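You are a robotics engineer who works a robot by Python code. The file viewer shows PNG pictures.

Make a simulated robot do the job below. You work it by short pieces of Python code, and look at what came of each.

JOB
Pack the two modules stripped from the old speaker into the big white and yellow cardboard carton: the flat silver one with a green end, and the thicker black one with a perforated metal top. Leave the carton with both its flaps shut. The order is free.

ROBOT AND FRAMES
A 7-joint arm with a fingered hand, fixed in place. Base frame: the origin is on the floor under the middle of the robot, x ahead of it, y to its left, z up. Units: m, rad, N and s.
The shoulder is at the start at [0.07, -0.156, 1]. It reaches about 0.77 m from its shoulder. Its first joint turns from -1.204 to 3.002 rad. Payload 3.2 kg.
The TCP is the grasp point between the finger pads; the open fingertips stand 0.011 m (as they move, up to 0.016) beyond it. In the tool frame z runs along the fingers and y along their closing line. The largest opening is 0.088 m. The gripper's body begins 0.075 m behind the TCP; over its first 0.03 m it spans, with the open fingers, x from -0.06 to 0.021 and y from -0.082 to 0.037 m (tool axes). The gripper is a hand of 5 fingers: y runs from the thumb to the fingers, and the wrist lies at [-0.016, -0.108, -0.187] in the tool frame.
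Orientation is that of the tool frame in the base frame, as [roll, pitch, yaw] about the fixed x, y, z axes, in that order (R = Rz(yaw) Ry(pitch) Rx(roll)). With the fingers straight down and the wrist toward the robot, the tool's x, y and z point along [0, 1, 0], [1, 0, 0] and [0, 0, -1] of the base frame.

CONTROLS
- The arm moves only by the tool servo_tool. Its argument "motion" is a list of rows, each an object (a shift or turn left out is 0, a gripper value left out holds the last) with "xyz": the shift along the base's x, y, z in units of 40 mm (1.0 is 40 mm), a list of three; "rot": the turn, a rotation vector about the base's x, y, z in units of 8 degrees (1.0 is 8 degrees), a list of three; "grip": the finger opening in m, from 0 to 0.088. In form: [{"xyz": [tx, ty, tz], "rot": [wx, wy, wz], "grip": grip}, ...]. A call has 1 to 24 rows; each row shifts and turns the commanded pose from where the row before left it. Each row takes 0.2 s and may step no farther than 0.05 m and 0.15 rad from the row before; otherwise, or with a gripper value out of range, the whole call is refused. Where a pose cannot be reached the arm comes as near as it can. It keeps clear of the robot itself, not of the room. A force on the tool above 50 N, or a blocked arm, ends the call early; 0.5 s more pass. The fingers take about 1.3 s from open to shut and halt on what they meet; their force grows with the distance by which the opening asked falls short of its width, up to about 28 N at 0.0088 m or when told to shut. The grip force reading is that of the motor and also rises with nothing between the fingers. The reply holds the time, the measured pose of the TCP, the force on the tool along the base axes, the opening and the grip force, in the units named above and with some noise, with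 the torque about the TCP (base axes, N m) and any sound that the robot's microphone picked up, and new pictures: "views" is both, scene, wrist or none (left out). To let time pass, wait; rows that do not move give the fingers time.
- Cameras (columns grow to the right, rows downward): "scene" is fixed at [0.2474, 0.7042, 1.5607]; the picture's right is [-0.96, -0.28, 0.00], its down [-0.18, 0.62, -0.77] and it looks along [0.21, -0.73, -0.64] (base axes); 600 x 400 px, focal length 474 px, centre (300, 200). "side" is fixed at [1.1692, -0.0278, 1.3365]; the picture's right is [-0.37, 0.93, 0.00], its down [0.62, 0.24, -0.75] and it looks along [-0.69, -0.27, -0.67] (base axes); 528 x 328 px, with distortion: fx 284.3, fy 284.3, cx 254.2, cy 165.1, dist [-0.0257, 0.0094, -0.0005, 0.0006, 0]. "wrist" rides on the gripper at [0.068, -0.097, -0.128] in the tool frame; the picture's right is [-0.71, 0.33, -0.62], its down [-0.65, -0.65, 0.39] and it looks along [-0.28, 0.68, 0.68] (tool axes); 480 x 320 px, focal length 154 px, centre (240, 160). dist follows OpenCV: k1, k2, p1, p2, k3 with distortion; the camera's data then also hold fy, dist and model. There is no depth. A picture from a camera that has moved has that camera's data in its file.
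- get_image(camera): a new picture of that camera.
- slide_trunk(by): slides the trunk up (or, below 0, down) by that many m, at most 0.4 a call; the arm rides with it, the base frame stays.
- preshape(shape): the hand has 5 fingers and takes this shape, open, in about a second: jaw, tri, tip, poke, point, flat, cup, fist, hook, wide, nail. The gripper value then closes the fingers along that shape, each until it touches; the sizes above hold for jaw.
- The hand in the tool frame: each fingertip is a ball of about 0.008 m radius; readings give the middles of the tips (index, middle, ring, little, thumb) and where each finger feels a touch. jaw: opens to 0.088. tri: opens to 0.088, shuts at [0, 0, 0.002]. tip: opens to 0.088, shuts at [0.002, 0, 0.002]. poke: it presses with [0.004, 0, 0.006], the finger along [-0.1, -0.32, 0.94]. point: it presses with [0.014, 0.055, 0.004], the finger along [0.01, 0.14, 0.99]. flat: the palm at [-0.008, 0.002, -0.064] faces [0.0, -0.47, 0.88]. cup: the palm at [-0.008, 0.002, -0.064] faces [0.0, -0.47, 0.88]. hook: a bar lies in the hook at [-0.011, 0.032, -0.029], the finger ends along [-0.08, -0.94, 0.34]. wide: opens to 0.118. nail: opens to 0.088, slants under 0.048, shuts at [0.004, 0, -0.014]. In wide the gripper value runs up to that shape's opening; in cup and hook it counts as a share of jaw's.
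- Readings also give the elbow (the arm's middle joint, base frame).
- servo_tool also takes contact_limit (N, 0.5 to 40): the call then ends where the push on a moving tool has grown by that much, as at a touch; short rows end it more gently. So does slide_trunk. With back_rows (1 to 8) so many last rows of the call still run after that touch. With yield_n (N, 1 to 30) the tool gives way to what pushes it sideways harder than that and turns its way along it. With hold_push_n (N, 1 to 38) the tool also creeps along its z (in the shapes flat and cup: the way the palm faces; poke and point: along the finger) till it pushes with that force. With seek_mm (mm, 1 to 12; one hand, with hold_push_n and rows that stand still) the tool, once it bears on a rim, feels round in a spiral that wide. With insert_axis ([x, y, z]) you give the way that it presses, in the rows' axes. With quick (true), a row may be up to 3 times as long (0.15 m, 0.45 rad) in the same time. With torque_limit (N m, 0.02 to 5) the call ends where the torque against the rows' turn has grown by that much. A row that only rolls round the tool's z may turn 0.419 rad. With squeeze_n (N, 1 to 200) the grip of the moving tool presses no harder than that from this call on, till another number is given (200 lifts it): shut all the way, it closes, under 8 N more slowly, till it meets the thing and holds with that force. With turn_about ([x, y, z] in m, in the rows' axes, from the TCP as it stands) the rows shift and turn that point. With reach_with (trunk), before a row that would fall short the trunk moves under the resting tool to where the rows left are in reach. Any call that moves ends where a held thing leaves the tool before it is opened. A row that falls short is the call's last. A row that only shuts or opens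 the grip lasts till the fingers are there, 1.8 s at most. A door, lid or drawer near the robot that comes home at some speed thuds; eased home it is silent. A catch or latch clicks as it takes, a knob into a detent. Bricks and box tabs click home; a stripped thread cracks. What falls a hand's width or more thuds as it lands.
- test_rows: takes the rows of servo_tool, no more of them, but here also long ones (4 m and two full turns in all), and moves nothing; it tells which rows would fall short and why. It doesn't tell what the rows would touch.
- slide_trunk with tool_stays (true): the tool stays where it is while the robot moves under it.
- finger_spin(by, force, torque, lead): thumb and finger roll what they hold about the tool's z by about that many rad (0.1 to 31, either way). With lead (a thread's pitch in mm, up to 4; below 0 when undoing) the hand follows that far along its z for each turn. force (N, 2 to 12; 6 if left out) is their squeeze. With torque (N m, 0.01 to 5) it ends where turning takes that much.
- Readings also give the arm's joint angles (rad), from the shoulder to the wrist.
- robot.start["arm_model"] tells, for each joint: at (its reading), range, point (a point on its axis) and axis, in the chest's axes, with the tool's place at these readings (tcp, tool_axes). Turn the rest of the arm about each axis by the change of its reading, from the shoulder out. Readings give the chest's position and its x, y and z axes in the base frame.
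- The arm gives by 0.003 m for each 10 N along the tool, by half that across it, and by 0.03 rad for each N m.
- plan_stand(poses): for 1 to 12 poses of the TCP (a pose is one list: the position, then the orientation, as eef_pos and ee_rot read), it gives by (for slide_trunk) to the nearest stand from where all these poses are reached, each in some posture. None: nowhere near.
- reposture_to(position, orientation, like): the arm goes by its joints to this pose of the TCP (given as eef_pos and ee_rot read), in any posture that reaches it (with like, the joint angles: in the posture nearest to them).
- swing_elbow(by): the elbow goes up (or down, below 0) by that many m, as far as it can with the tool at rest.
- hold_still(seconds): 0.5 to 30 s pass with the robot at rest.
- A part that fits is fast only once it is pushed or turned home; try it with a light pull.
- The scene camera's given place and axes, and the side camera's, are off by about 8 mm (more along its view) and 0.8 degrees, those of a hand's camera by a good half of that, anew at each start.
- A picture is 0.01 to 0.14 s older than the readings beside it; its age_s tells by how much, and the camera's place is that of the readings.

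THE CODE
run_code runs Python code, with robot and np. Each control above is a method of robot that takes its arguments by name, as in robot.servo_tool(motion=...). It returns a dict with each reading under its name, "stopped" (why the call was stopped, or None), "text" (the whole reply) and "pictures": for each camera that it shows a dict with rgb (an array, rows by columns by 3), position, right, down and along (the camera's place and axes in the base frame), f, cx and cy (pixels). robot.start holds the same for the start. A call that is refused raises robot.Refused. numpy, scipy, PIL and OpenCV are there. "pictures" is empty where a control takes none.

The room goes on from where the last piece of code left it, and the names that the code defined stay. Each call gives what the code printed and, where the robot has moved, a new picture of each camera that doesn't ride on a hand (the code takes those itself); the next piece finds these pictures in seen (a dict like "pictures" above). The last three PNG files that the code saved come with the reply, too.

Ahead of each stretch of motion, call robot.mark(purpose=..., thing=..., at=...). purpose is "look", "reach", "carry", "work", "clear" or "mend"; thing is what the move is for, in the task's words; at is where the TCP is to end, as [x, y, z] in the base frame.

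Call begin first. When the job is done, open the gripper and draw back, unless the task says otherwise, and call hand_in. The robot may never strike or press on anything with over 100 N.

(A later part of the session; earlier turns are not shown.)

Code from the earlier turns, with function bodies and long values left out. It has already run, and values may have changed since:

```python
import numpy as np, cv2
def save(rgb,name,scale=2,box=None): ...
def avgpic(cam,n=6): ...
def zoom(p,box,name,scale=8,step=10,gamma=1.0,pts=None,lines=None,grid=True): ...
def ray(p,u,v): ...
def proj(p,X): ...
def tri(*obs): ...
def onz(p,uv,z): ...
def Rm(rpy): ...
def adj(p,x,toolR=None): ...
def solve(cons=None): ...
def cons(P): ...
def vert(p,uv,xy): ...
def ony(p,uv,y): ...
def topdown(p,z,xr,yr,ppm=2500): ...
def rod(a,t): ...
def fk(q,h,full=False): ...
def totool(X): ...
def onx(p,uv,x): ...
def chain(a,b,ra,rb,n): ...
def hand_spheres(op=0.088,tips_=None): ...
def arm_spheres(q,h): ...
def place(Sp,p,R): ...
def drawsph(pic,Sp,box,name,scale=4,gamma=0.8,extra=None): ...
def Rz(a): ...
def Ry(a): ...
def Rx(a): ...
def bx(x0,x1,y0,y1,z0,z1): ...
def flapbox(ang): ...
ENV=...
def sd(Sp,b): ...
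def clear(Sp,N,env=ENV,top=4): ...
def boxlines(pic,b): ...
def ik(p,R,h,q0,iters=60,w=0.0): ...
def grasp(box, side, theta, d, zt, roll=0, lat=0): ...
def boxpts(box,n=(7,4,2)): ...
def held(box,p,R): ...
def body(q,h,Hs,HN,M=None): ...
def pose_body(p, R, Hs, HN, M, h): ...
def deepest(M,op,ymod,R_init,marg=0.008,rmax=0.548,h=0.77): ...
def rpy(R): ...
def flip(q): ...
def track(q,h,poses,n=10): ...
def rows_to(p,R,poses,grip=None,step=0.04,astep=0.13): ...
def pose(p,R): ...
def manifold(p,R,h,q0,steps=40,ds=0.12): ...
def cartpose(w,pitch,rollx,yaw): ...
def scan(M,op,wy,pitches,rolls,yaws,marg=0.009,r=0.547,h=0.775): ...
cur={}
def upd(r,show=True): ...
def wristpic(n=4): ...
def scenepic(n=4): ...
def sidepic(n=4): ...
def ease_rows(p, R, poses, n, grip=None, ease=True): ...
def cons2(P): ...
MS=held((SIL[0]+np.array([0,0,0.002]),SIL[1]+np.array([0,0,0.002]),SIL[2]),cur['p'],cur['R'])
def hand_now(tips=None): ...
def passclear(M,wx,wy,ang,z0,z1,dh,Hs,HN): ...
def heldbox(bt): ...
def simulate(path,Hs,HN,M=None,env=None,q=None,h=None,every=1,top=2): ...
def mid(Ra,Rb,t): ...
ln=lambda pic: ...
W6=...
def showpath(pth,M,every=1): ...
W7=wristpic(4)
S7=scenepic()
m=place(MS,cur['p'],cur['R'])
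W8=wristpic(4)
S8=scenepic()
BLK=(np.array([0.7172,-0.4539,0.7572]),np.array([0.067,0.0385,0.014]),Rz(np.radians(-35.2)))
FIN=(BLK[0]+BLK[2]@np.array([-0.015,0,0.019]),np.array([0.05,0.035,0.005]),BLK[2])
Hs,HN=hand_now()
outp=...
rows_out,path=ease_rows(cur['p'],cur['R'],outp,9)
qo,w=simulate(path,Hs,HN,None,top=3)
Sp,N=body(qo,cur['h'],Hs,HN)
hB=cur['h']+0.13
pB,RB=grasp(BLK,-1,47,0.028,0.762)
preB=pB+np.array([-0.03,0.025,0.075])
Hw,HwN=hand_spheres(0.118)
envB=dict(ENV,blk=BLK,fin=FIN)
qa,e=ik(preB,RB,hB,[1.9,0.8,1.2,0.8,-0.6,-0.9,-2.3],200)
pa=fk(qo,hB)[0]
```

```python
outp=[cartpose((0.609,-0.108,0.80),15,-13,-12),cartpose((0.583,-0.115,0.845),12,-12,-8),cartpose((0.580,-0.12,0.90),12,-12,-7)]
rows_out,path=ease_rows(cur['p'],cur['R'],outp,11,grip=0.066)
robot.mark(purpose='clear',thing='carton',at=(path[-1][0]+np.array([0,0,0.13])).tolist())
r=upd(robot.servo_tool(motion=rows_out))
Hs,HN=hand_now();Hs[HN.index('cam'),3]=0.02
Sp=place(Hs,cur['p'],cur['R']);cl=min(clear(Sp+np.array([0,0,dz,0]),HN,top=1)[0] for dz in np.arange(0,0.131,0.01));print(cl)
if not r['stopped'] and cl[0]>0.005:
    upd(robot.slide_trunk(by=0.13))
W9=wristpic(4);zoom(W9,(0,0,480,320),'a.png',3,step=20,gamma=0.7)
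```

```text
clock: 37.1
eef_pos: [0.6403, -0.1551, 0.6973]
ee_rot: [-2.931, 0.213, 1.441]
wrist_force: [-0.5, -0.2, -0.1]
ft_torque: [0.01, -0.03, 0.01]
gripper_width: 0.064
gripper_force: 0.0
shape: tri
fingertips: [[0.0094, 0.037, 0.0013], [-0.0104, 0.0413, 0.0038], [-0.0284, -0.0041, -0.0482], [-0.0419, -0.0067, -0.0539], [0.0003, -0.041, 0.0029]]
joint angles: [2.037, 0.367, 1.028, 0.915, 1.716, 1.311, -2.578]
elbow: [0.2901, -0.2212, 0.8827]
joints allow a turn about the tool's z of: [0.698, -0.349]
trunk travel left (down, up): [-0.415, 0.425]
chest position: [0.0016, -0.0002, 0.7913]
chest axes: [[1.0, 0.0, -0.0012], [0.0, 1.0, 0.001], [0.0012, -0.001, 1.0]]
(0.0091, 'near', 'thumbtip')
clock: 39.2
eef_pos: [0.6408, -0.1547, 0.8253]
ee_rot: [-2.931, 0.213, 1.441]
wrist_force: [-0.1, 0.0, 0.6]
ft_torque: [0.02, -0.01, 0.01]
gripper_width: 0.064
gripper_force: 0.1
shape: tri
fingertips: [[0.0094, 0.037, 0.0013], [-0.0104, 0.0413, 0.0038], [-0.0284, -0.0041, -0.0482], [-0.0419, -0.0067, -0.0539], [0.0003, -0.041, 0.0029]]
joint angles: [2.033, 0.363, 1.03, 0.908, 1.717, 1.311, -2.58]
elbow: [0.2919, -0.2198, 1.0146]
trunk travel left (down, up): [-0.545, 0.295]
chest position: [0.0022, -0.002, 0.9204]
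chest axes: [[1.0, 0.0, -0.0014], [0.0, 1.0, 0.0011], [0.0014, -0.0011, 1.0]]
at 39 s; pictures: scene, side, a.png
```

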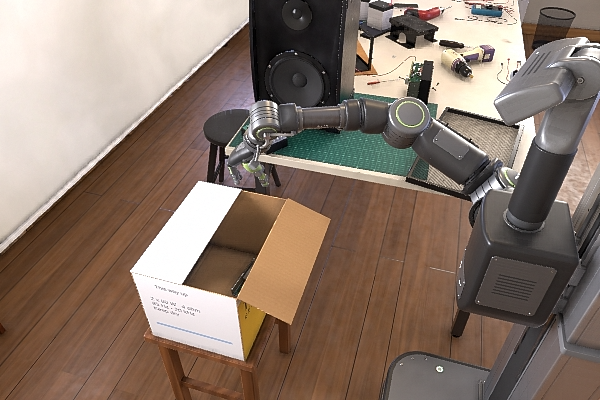

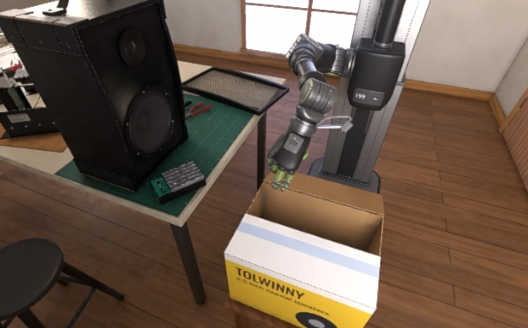

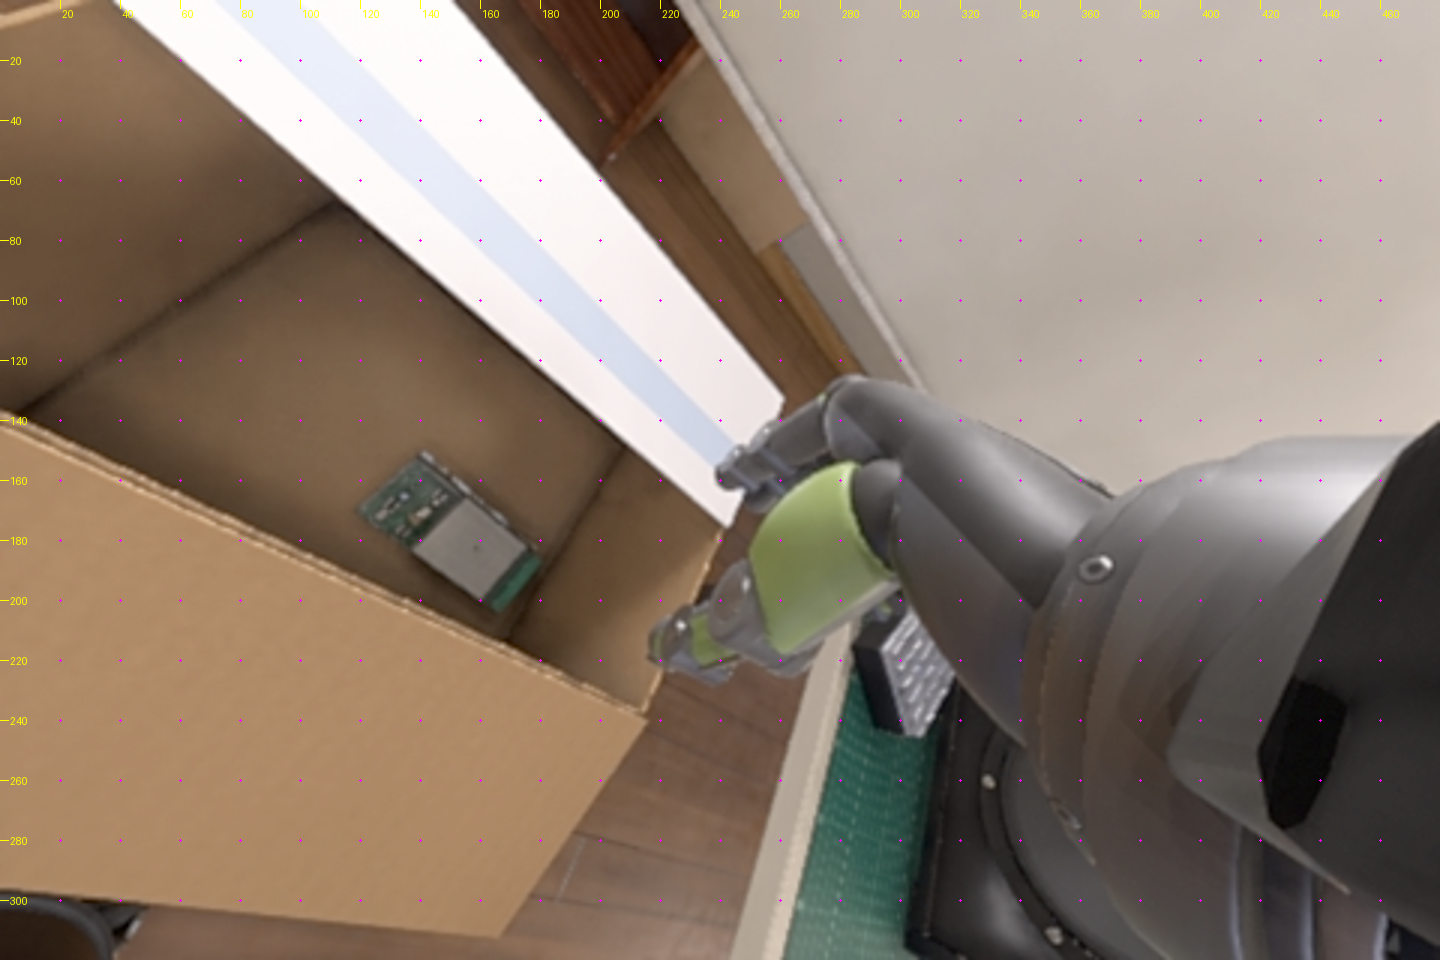

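```python
ENV['silver']=(np.array([0.650,-0.140,0.468]),np.array([0.036,0.078,0.013]),Rz(np.radians(-8)))
CART=['near','endR','endL','farflap','nearflap','far','silver']
def hand_sp(op):
    Hs,HN=hand_spheres(op);Hs[HN.index('cam'),3]=0.02;return Hs,HN
def scan(M,op,wy,pitches,rolls,yaws,marg=0.004,r=0.548,h=0.79):
    Hs,HN=hand_sp(op+0.012);out=[]
    for pi in pitches:
        for ro in rolls:
            for ya in yaws:
                for wz in np.arange(0.75,0.80,0.002):
                    w=np.array([0.071+np.sqrt(r*r-(wy+0.1554)**2-(wz-h)**2),wy,wz]);p,R=cartpose(w,pi,ro,ya)
                    Sp,N,_=pose_body(p,R,Hs,HN,M,h);m=Sp[-len(M):]
                    if m[:,2].min()<0.456: continue
                    c=clear(Sp,N,{k:ENV[k] for k in CART},2)
                    if c[0][0]>=marg:
                        out.append((round(m[:,2].mean()+0.7*m[:,2].min(),4),pi,ro,ya,w.round(3),'tcp',p.round(3),'com',m[:,:3].mean(0).round(3),'low',m[m[:,2].argmin(),:3].round(3),c));break
    out.sort(key=lambda t:t[0]);return out
for th,d in[(47,0.027),(52,0.027)]:
    pB,RB=grasp(BLK,-1,th,d,0.7605);MB=held(BLK,pB,RB);print('theta',th)
    for wy in(-0.05,-0.035):
        for r_ in scan(MB,0.075,wy,(11,14,17),(4,8,12),(-15,-8,0))[:5]: print(r_)
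```

```text
theta 47
(np.float64(0.8484), 17, 12, 0, array([ 0.608, -0.05 ,  0.766]), 'tcp', array([0.657, 0.01 , 0.564]), 'com', array([ 0.647, -0.009,  0.529]), 'low', array([ 0.667, -0.029,  0.456]), [(0.004, 'silver', 'module'), (0.0095, 'near', 'fork')])
(np.float64(0.8489), 11, 12, 0, array([ 0.608, -0.05 ,  0.76 ]), 'tcp', array([0.678, 0.008, 0.564]), 'com', array([ 0.672, -0.01 ,  0.528]), 'low', array([ 0.699, -0.031,  0.458]), [(0.0047, 'silver', 'module'), (0.0078, 'near', 'cam')])
(np.float64(0.8498), 14, 12, 0, array([ 0.608, -0.05 ,  0.764]), 'tcp', array([0.667, 0.009, 0.565]), 'com', array([ 0.66 , -0.009,  0.53 ]), 'low', array([ 0.683, -0.03 ,  0.457]), [(0.004, 'silver', 'module'), (0.0096, 'near', 'fork')])
(np.float64(0.8598), 11, 8, 0, array([ 0.608, -0.05 ,  0.768]), 'tcp', array([ 0.678, -0.006,  0.568]), 'com', array([ 0.672, -0.026,  0.534]), 'low', array([ 0.699, -0.052,  0.465]), [(0.0041, 'silver', 'module'), (0.0091, 'near', 'cam')])
(np.float64(0.8659), 11, 12, -8, array([ 0.608, -0.05 ,  0.77 ]), 'tcp', array([ 0.686, -0.002,  0.574]), 'com', array([ 0.677, -0.019,  0.538]), 'low', array([ 0.701, -0.044,  0.468]), [(0.0047, 'silver', 'module'), (0.0149, 'near', 'fork')])
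(np.float64(0.8484), 17, 12, -15, array([ 0.605, -0.035,  0.766]), 'tcp', array([0.667, 0.01 , 0.564]), 'com', array([ 0.654, -0.005,  0.529]), 'low', array([ 0.667, -0.03 ,  0.456]), [(0.0068, 'near', 'fork'), (0.0089, 'silver', 'module')])
(np.float64(0.8484), 17, 12, -8, array([ 0.605, -0.035,  0.766]), 'tcp', array([0.661, 0.017, 0.564]), 'com', array([0.65 , 0.001, 0.529]), 'low', array([ 0.666, -0.023,  0.456]), [(0.0069, 'near', 'fork'), (0.0124, 'nearflap', 'fork')])
(np.float64(0.8484), 17, 12, 0, array([ 0.605, -0.035,  0.766]), 'tcp', array([0.653, 0.025, 0.564]), 'com', array([0.644, 0.006, 0.529]), 'low', array([ 0.664, -0.014,  0.456]), [(0.0068, 'near', 'fork'), (0.0122, 'nearflap', 'fork')])
(np.float64(0.8489), 11, 12, -8, array([ 0.605, -0.035,  0.76 ]), 'tcp', array([0.682, 0.013, 0.564]), 'com', array([ 0.674, -0.004,  0.528]), 'low', array([ 0.697, -0.029,  0.458]), [(0.0056, 'near', 'fork'), (0.0117, 'nearflap', 'fork')])
(np.float64(0.8489), 11, 12, 0, array([ 0.605, -0.035,  0.76 ]), 'tcp', array([0.675, 0.023, 0.564]), 'com', array([0.669, 0.005, 0.528]), 'low', array([ 0.695, -0.016,  0.458]), [(0.0056, 'near', 'fork'), (0.01, 'nearflap', 'cam')])
theta 52
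(np.float64(0.8488), 11, 12, -8, array([ 0.608, -0.05 ,  0.762]), 'tcp', array([ 0.686, -0.002,  0.566]), 'com', array([ 0.677, -0.016,  0.529]), 'low', array([ 0.701, -0.035,  0.457]), [(0.0056, 'silver', 'module'), (0.0098, 'near', 'fork')])
(np.float64(0.8488), 11, 12, 0, array([ 0.608, -0.05 ,  0.762]), 'tcp', array([0.678, 0.008, 0.566]), 'com', array([ 0.672, -0.006,  0.529]), 'low', array([ 0.698, -0.022,  0.457]), [(0.0079, 'silver', 'module'), (0.0095, 'near', 'cam')])
(np.float64(0.8497), 14, 12, -8, array([ 0.608, -0.05 ,  0.766]), 'tcp', array([0.675, 0.   , 0.567]), 'com', array([ 0.665, -0.013,  0.53 ]), 'low', array([ 0.685, -0.032,  0.456]), [(0.0066, 'silver', 'module'), (0.0109, 'near', 'fork')])
(np.float64(0.8497), 14, 12, 0, array([ 0.608, -0.05 ,  0.766]), 'tcp', array([0.668, 0.009, 0.567]), 'com', array([ 0.659, -0.006,  0.53 ]), 'low', array([ 0.682, -0.021,  0.456]), [(0.0105, 'silver', 'module'), (0.0109, 'near', 'fork')])
(np.float64(0.8519), 17, 12, -8, array([ 0.608, -0.05 ,  0.77 ]), 'tcp', array([0.665, 0.002, 0.568]), 'com', array([ 0.653, -0.011,  0.532]), 'low', array([ 0.669, -0.029,  0.457]), [(0.0084, 'silver', 'module'), (0.0123, 'near', 'fork')])
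(np.float64(0.8488), 11, 12, -15, array([ 0.605, -0.035,  0.762]), 'tcp', array([0.688, 0.003, 0.566]), 'com', array([ 0.678, -0.009,  0.529]), 'low', array([ 0.699, -0.031,  0.457]), [(0.0066, 'near', 'fork'), (0.0113, 'silver', 'module')])
(np.float64(0.8488), 11, 12, -8, array([ 0.605, -0.035,  0.762]), 'tcp', array([0.682, 0.013, 0.566]), 'com', array([ 0.674, -0.001,  0.529]), 'low', array([ 0.698, -0.02 ,  0.457]), [(0.0068, 'near', 'fork'), (0.0128, 'nearflap', 'fork')])
(np.float64(0.8488), 11, 12, 0, array([ 0.605, -0.035,  0.762]), 'tcp', array([0.675, 0.023, 0.566]), 'com', array([0.669, 0.009, 0.529]), 'low', array([ 0.695, -0.007,  0.457]), [(0.0069, 'near', 'fork'), (0.0115, 'nearflap', 'cam')])
(np.float64(0.8497), 14, 8, 0, array([ 0.605, -0.035,  0.768]), 'tcp', array([0.664, 0.01 , 0.565]), 'com', array([ 0.656, -0.007,  0.53 ]), 'low', array([ 0.679, -0.028,  0.457]), [(0.0056, 'silver', 'module'), (0.0069, 'near', 'cam')])
(np.float64(0.8497), 14, 12, -15, array([ 0.605, -0.035,  0.766]), 'tcp', array([0.678, 0.007, 0.567]), 'com', array([ 0.666, -0.006,  0.53 ]), 'low', array([ 0.684, -0.026,  0.456]), [(0.0079, 'near', 'fork'), (0.0136, 'nearflap', 'fork')])
at 39 s; pictures: none, as the robot has not moved
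```

```python
pB,RB=grasp(BLK,-1,46,0.027,0.763,roll=-1.5);preB=pB+np.array([-0.03,0.022,0.075])
hB=cur['h'];qpre,e=ik(preB,RB,hB,[2.42,0.58,-0.16,1.1,0.72,-0.58,-2.39],200);print(qpre,e)
pth=[cur['q']+(qpre-cur['q'])*t for t in np.linspace(0,1,21)]
envB=dict(ENV,blk=BLK,fin=FIN)
print(min(clear(*body(x,hB,Hw,HwN),env=envB,top=1)[0] for x in pth))
qg,w=simulate(ease_rows(preB,RB,[(pB,RB)],4)[1],Hw,HwN,env=envB,q=qpre,top=4)
pA,RA=cartpose((0.56,-0.05,1.06),5,8,-4)
qA,w=simulate(ease_rows(pB,RB,[(pB+np.array([-0.02,0.02,0.06]),RB),(pA,RA)],16)[1],*hand_sp(0.077),held(BLK,pB,RB),q=qg,every=2)
robot.mark(purpose='reach',thing='thicker black module with a perforated metal top',at=pB.tolist())
upd(robot.preshape(shape='wide'))
upd(robot.reposture_to(position=preB.tolist(),orientation=rpy(RB).tolist(),like=qpre.tolist()))
W10=wristpic(6);R10=cur['R'].copy()
zoom(W10,(0,0,480,320),'a.png',3,step=20,gamma=0.7,lines=boxlines(W10,BLK)+boxlines(W10,FIN))
```

```text
[ 2.408   0.5573 -0.1917  1.0625  0.7084 -0.6085 -2.3429] 1.1570931386126096e-06
(0.0528, 'fin', 'indextip')
0 [ 0.662 -0.414  0.819] [ 2.32  0.58 -0.15  1.    0.72 -0.61 -2.37] err 0.0000 elb [ 0.24 -0.29  1.04] [(0.0362, 'fin', 'indextip'), (0.0411, 'blk', 'indextip'), (0.0562, 'spk2', 'wrist'), (0.065, 'table', 'indextip')]
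1 [ 0.67 -0.42  0.8 ] [ 2.23  0.6  -0.11  0.92  0.74 -0.62 -2.38] err 0.0000 elb [ 0.25 -0.3   1.02] [(0.0232, 'fin', 'index'), (0.0267, 'blk', 'index'), (0.0456, 'table', 'indextip'), (0.0506, 'spk2', 'wrist')]
2 [ 0.677 -0.425  0.782] [ 2.12  0.6  -0.07  0.82  0.76 -0.64 -2.39] err 0.0000 elb [ 0.26 -0.3   1.  ] [(0.012, 'fin', 'index'), (0.0139, 'blk', 'index'), (0.0263, 'table', 'indextip'), (0.0452, 'spk2', 'wrist')]
3 [ 0.685 -0.431  0.763] [ 1.99  0.61 -0.03  0.69  0.78 -0.66 -2.39] err 0.0000 elb [ 0.27 -0.3   0.98] [(0.0019, 'blk', 'index'), (0.0038, 'fin', 'thumb'), (0.0077, 'table', 'indextip'), (0.0397, 'spk2', 'wrist')]
1 [ 0.668 -0.418  0.812] [ 2.26  0.58 -0.13  0.93  0.73 -0.63 -2.36] err 0.0000 elb [ 0.25 -0.3   1.03] [(0.0289, 'spk2', 'module'), (0.0366, 'speaker', 'module')]
3 [ 0.662 -0.387  0.834] [ 2.38  0.46 -0.23  1.06  0.74 -0.59 -2.12] err 0.0000 elb [ 0.24 -0.27  1.06] [(0.046, 'spk2', 'module'), (0.0583, 'table', 'module')]
5 [ 0.659 -0.346  0.846] [ 2.42  0.29 -0.31  1.14  0.78 -0.58 -1.8 ] err 0.0000 elb [ 0.25 -0.23  1.08] [(0.0539, 'table', 'module'), (0.0825, 'spk2', 'module')]
7 [ 0.657 -0.294  0.855] [ 2.44  0.1  -0.38  1.19  0.81 -0.62 -1.45] err 0.0000 elb [ 0.25 -0.19  1.09] [(0.0481, 'table', 'module'), (0.1244, 'farflap', 'module')]
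9 [ 0.655 -0.231  0.862] [ 2.43 -0.1  -0.44  1.2   0.84 -0.68 -1.08] err 0.0000 elb [ 0.25 -0.14  1.09] [(0.079, 'table', 'module'), (0.0911, 'farflap', 'module')]
11 [ 0.654 -0.157  0.866] [ 2.4  -0.28 -0.47  1.17  0.86 -0.78 -0.69] err 0.0000 elb [ 0.25 -0.1   1.08] [(0.0696, 'endR', 'module'), (0.0708, 'farflap', 'module')]
13 [ 0.654 -0.072  0.868] [ 2.38 -0.37 -0.4   1.05  0.73 -0.85 -0.23] err 0.0000 elb [ 0.25 -0.08  1.07] [(0.0645, 'farflap', 'module'), (0.0706, 'near', 'module')]
15 [ 0.654 -0.013  0.869] [ 2.35 -0.37 -0.26  0.92  0.53 -0.9   0.11] err 0.0000 elb [ 0.26 -0.07  1.07] [(0.0629, 'farflap', 'module'), (0.0653, 'near', 'module')]
clock: 40.1
eef_pos: [0.6406, -0.156, 0.8256]
ee_rot: [-2.931, 0.213, 1.441]
wrist_force: [0.7, 0.4, -0.4]
ft_torque: [0.0, -0.01, 0.03]
gripper_width: 0.1112
gripper_force: 0.0
shape: wide
fingertips: [[0.0087, 0.0623, -0.006], [-0.0108, 0.0652, -0.0045], [-0.0292, 0.058, -0.0059], [-0.0499, 0.0517, -0.0245], [-0.0005, -0.0666, -0.0034]]
joint angles: [2.037, 0.363, 1.03, 0.909, 1.717, 1.312, -2.58]
elbow: [0.2918, -0.2201, 1.0136]
trunk travel left (down, up): [-0.545, 0.295]
chest position: [0.002, -0.0019, 0.9204]
chest axes: [[1.0, 0.0, -0.0012], [0.0, 1.0, 0.001], [0.0012, -0.001, 1.0]]
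clock: 42.9
eef_pos: [0.6544, -0.4091, 0.8392]
ee_rot: [-3.105, 0.8, 2.556]
wrist_force: [-0.4, -0.4, -0.4]
ft_torque: [0.01, 0.0, 0.0]
gripper_width: 0.1178
gripper_force: 0.1
shape: wide
fingertips: [[0.0089, 0.0653, -0.0106], [-0.0099, 0.0677, -0.0071], [-0.0273, 0.0665, -0.0104], [-0.0493, 0.06, -0.0306], [0.0001, -0.0682, -0.0033]]
joint angles: [2.424, 0.585, -0.15, 1.068, 0.621, -0.593, -2.302]
elbow: [0.224, -0.2957, 1.0555]
trunk travel left (down, up): [-0.545, 0.295]
chest position: [0.0008, -0.0021, 0.9194]
chest axes: [[1.0, 0.0, -0.001], [0.0, 1.0, 0.0017], [0.001, -0.0017, 1.0]]
at 43 s; pictures: scene, side, a.png
```

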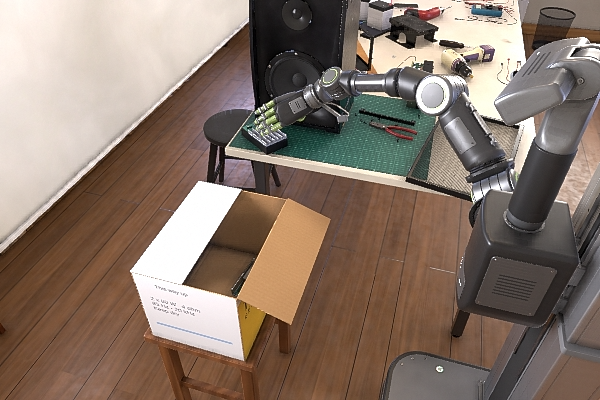

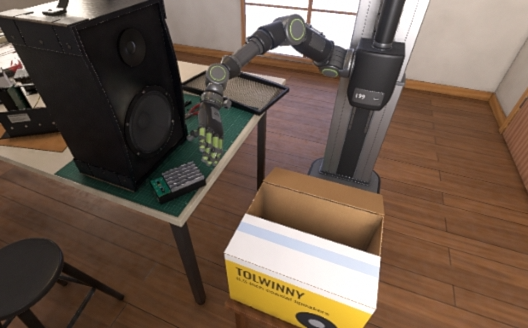

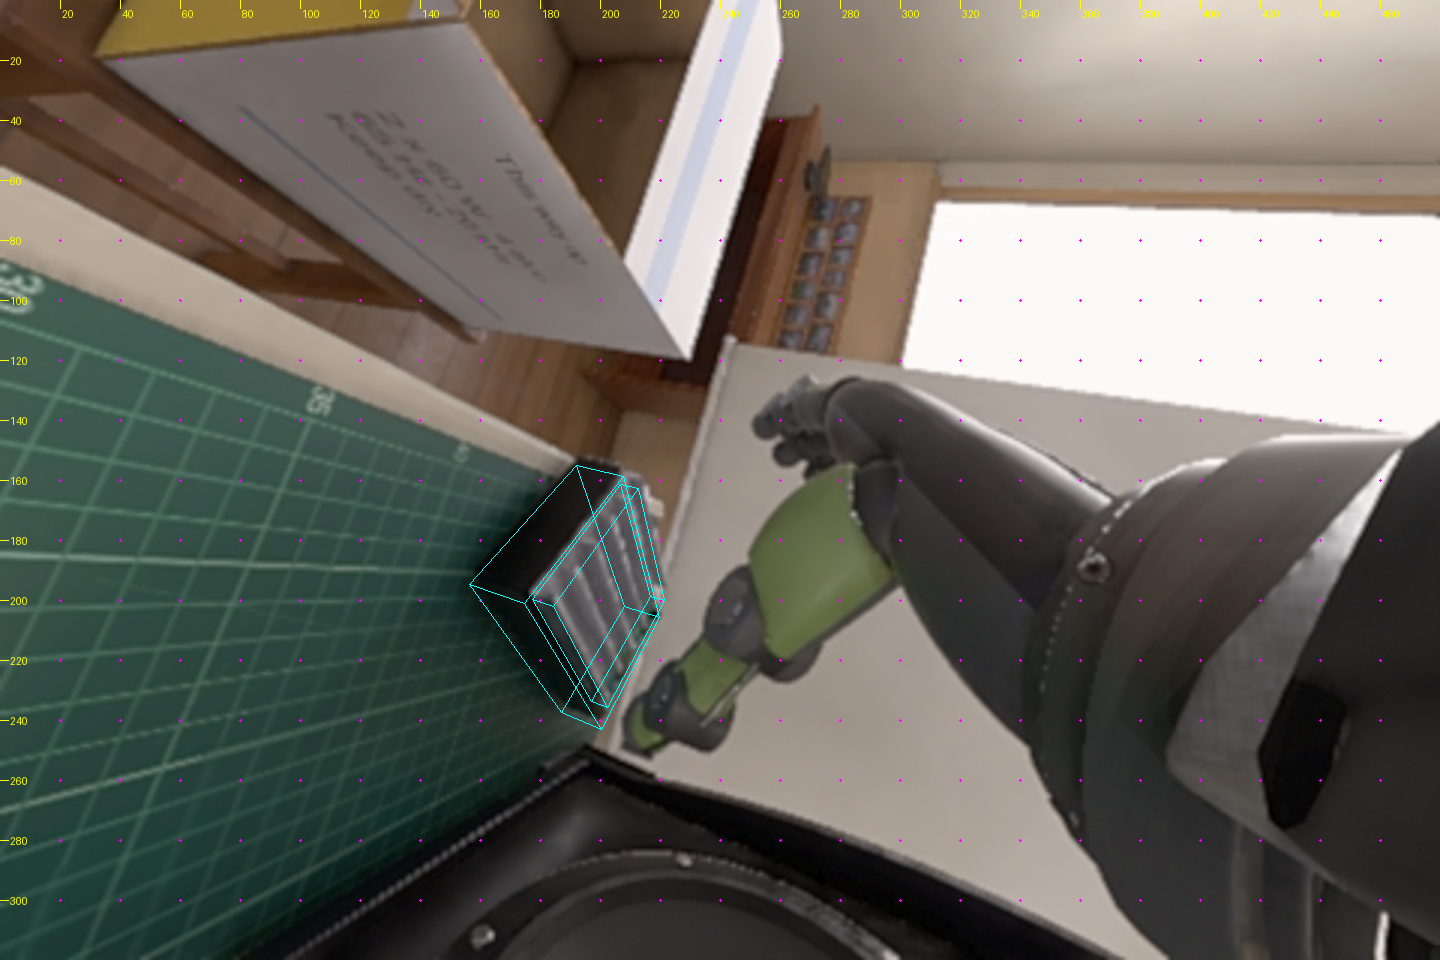

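```python
zoom(W10,(145,140,235,255),'a.png',10,step=5,gamma=0.5)
zoom(W10,(145,140,235,255),'b.png',10,step=5,gamma=0.5,lines=boxlines(W10,BLK)+boxlines(W10,FIN))
S10=scenepic();zoom(S10,(230,60,370,165),'c.png',9,gamma=0.7)
```

```text
at 43 s; pictures: a.png, b.png, c.png
```

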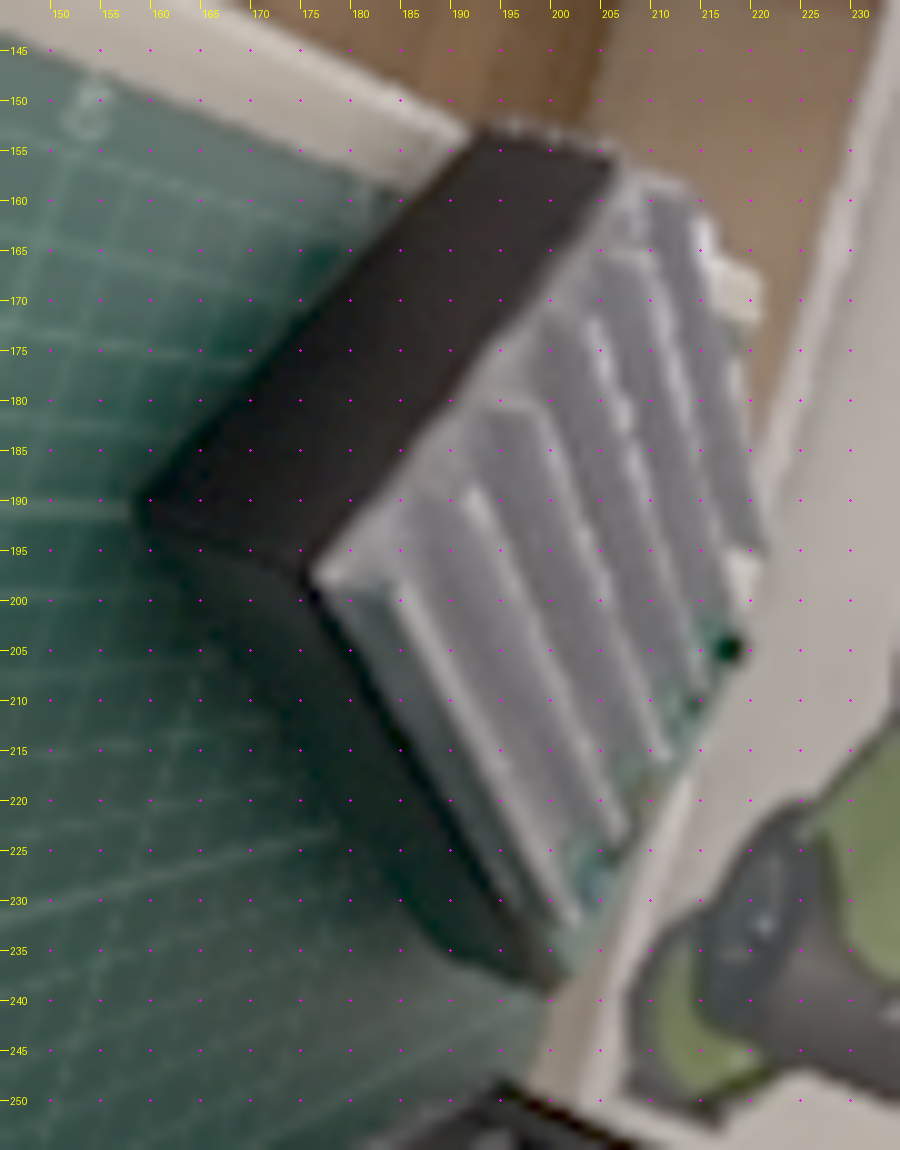

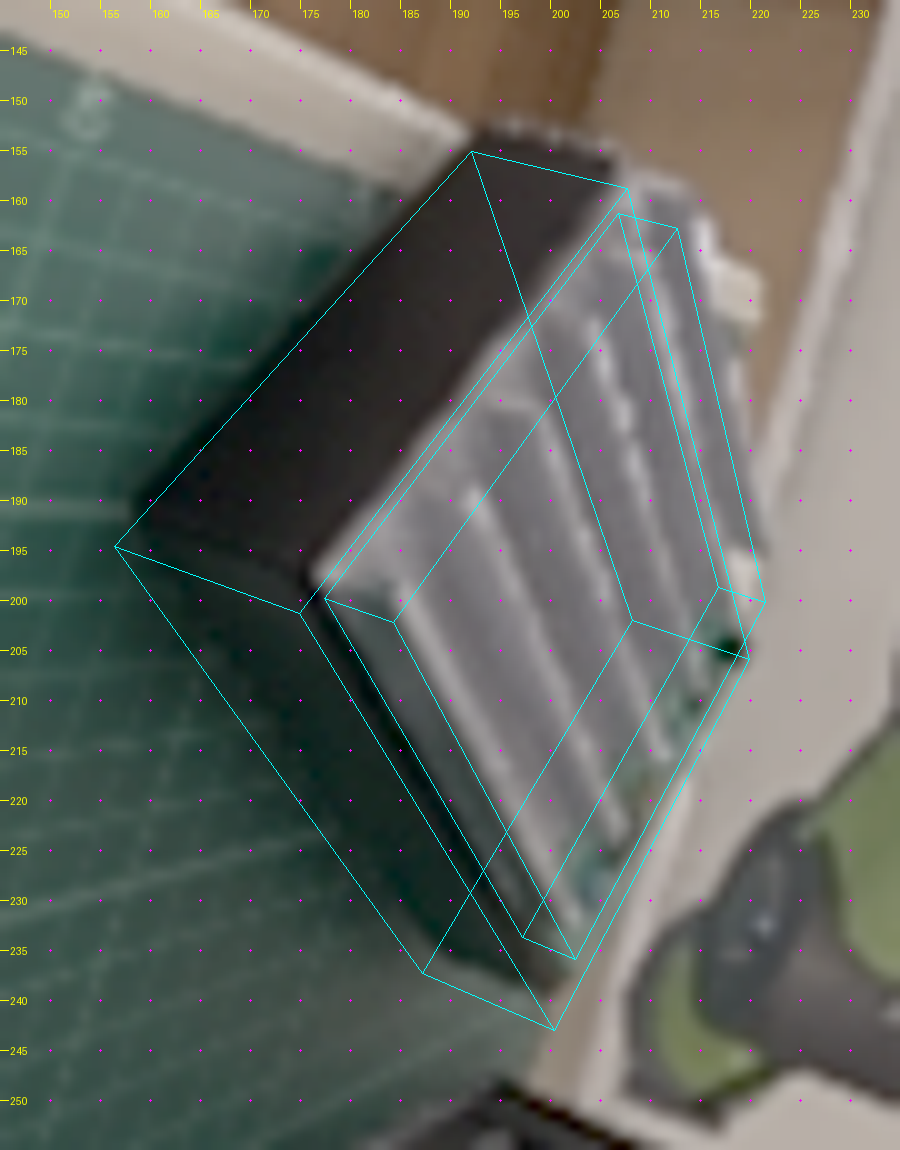

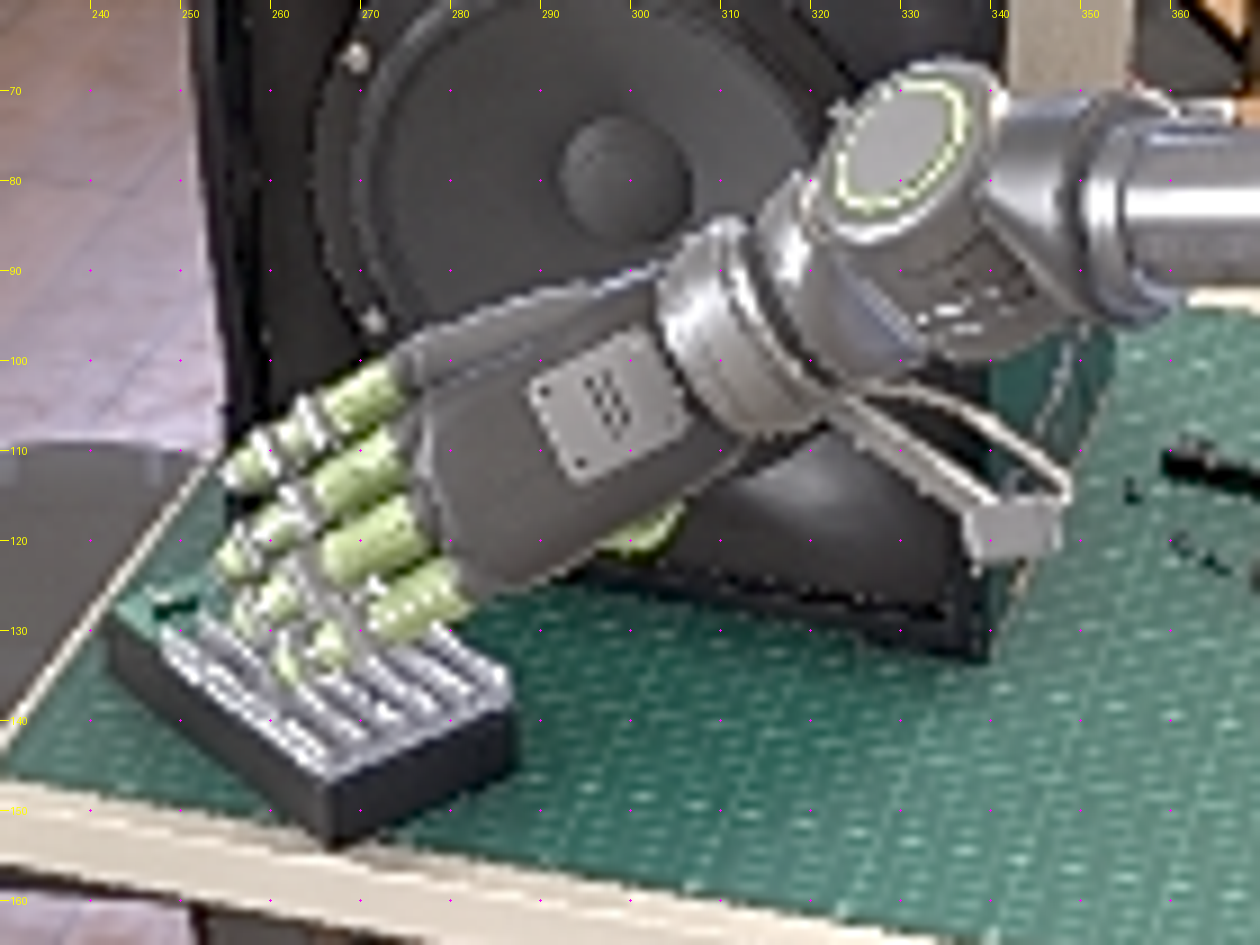

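```python
pB,RB=grasp(BLK,-1,46,0.028,0.7625,roll=-1.5,lat=0.0015)
near=pB+np.array([-0.006,0.004,0.018])
rows,path=ease_rows(cur['p'],cur['R'],[(near,RB)],5)
print(robot.test_rows(motion=rows+ease_rows(near,RB,[(pB,RB)],3)[0])['text'])
r=upd(robot.servo_tool(motion=rows),False)
rows,path=ease_rows(cur['p'],cur['R'],[(pB,RB)],3)
r=upd(robot.servo_tool(motion=rows,contact_limit=4));print(pB)
W11=wristpic(4);zoom(W11,(170,100,320,270),'a.png',6,step=10,gamma=0.6)
S11=scenepic();zoom(S11,(230,80,370,175),'b.png',9,gamma=0.7)
D11=sidepic();zoom(D11,(140,110,240,215),'c.png',10,gamma=0.6)
```

```text
every row is in reach
fingertips at the last pose, as now bent (base frame): [[0.712, -0.369, 0.761], [0.727, -0.376, 0.771], [0.734, -0.382, 0.786], [0.731, -0.386, 0.817], [0.645, -0.484, 0.766]]
clock: 46.6
eef_pos: [0.685, -0.4293, 0.7628]
ee_rot: [-3.095, 0.806, 2.56]
wrist_force: [-0.1, -0.2, -0.6]
ft_torque: [-0.01, 0.0, 0.01]
gripper_width: 0.1178
gripper_force: 0.0
shape: wide
fingertips: [[0.0089, 0.0653, -0.0106], [-0.0099, 0.0677, -0.0071], [-0.0273, 0.0665, -0.0104], [-0.0493, 0.06, -0.0306], [0.0001, -0.0682, -0.0033]]
joint angles: [2.016, 0.628, 0.037, 0.717, 0.675, -0.63, -2.36]
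elbow: [0.2625, -0.301, 0.9817]
joints allow a turn about the tool's z of: [0.524, -0.175]
trunk travel left (down, up): [-0.545, 0.295]
chest position: [0.0008, -0.0021, 0.9194]
chest axes: [[1.0, 0.0, -0.001], [0.0, 1.0, 0.0017], [0.001, -0.0017, 1.0]]
[ 0.6862 -0.4302  0.7625]
at 47 s; pictures: scene, side, a.png, b.png, c.png
```

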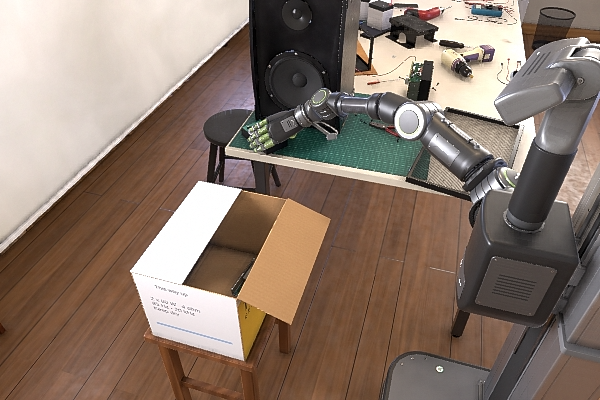

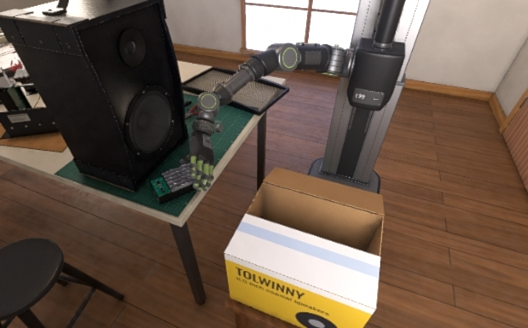

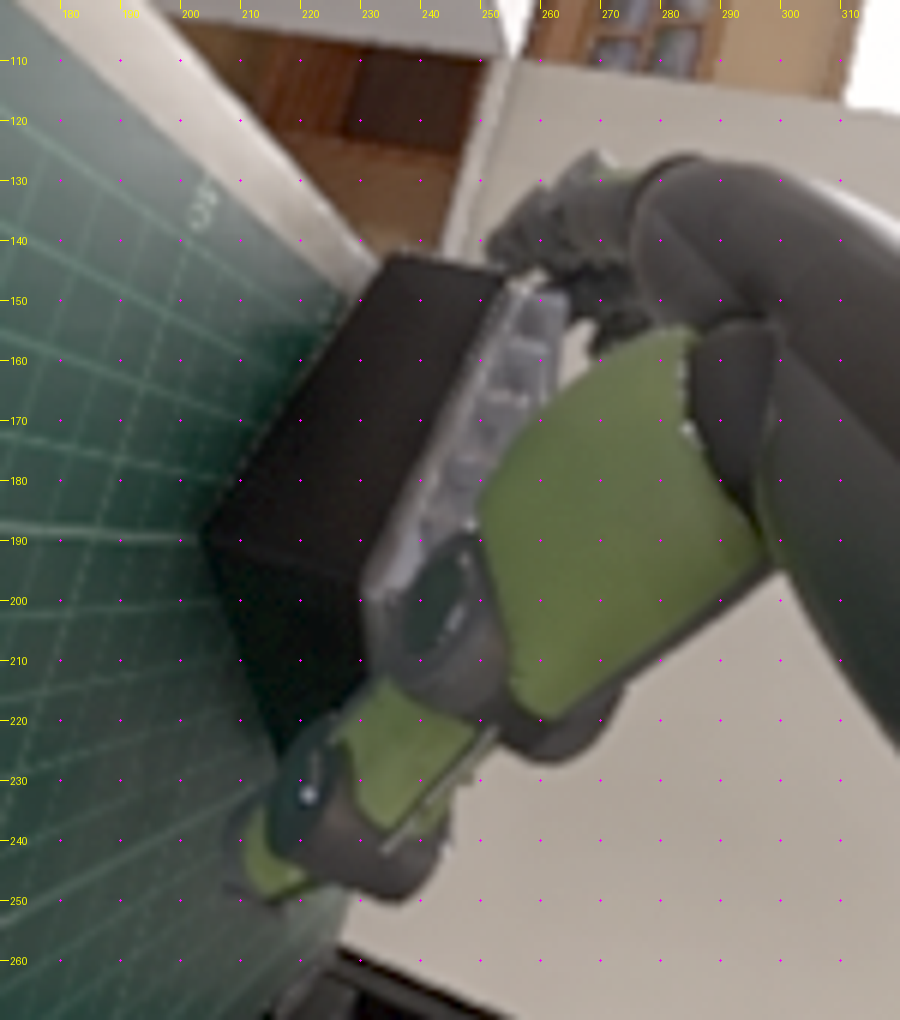

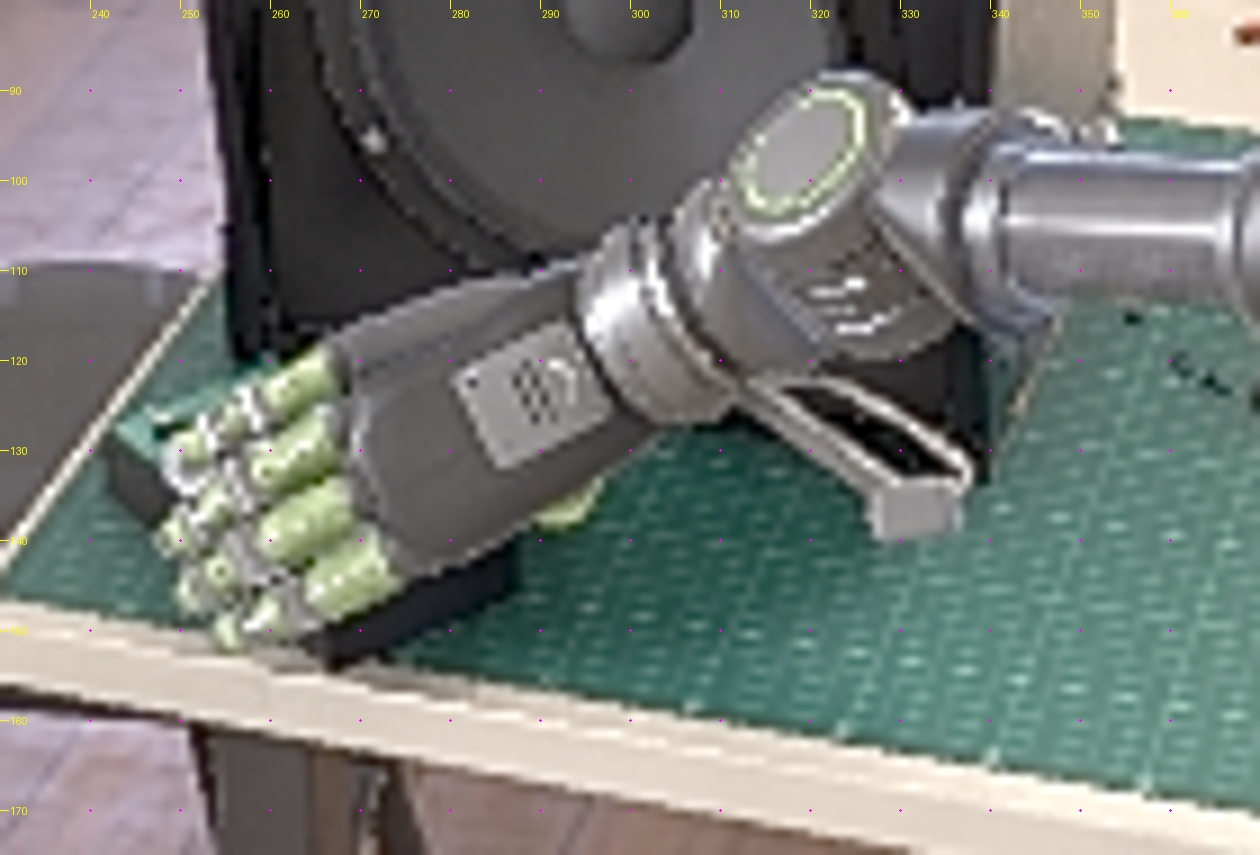

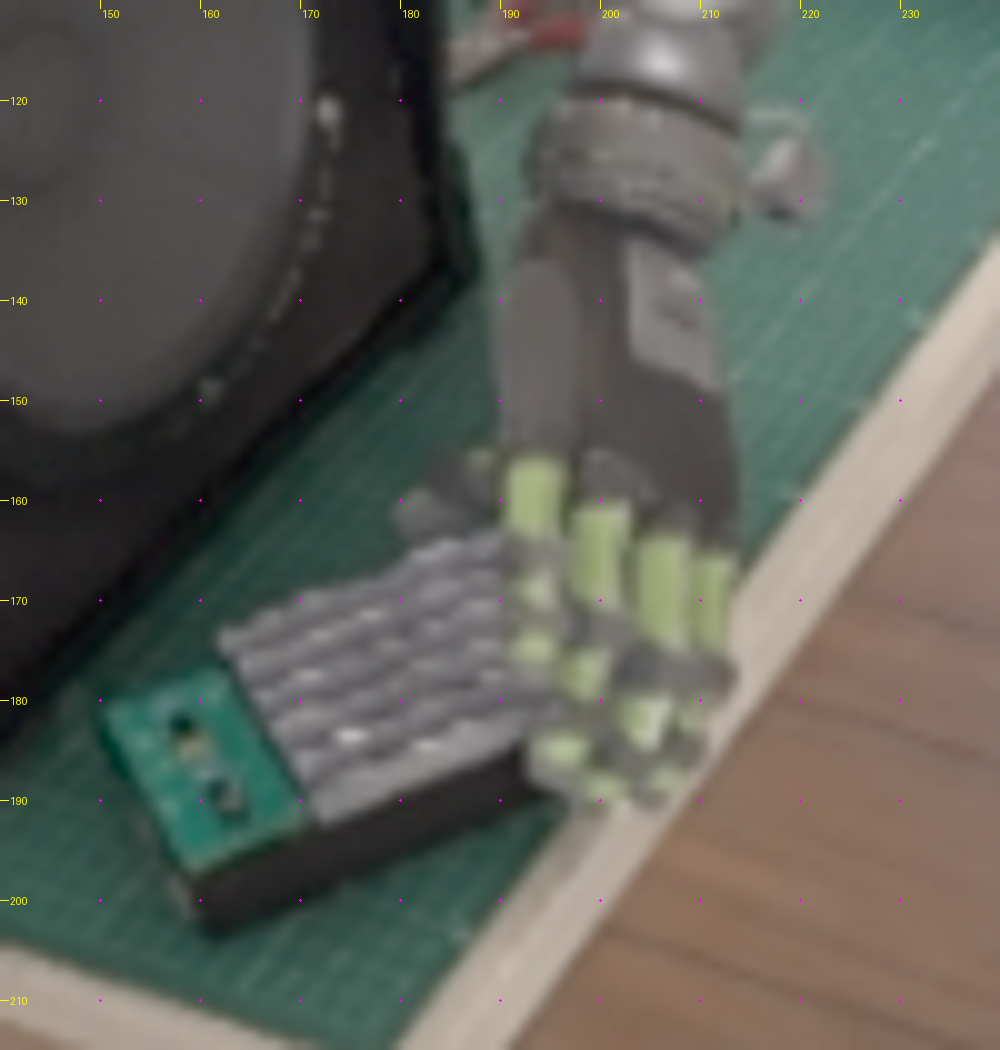

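```python
r=upd(robot.servo_tool(motion=[{'grip':0.063}]))
print(cur['p']+cur['tips']@cur['R'].T)
W12=wristpic(4);zoom(W12,(170,100,320,270),'a.png',6,step=10,gamma=0.6)
S12=scenepic();zoom(S12,(230,80,370,175),'b.png',9,gamma=0.7,lines=boxlines(S12,BLK))
D12=sidepic();zoom(D12,(140,110,240,215),'c.png',10,gamma=0.6,lines=boxlines(D12,BLK))
```

```text
clock: 47.9
eef_pos: [0.6851, -0.4293, 0.7629]
ee_rot: [-3.098, 0.805, 2.557]
wrist_force: [-0.4, 1.4, 1.1]
mean force: [-0.03, 0.93, 0.54]
ft_torque: [0.05, 0.01, -0.11]
gripper_width: 0.0881
gripper_force: 28.2
shape: wide
fingertips: [[0.0086, 0.0434, -0.0003], [-0.0105, 0.0415, 0.0046], [-0.0273, 0.0402, -0.0005], [-0.0441, 0.0386, -0.0161], [-0.0003, -0.0498, 0.0008]]
touch: [[0.0115, 0.0342, -0.0221], [-0.0104, 0.0359, 0.0042], -, -, [-0.0015, -0.0453, -0.0001]]
joint angles: [2.012, 0.628, 0.037, 0.712, 0.675, -0.632, -2.354]
elbow: [0.2625, -0.301, 0.9817]
joints allow a turn about the tool's z of: [0.524, -0.175]
trunk travel left (down, up): [-0.545, 0.295]
chest position: [0.0006, -0.0019, 0.9194]
chest axes: [[1.0, 0.0, -0.0007], [0.0, 1.0, 0.0015], [0.0007, -0.0015, 1.0]]
[[ 0.705  -0.3905  0.7556]
 [ 0.7178 -0.4015  0.766 ]
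 [ 0.7238 -0.4067  0.7817]
 [ 0.7236 -0.4077  0.8047]
 [ 0.657  -0.4704  0.7641]]
at 48 s; pictures: scene, side, a.png, b.png, c.png
```

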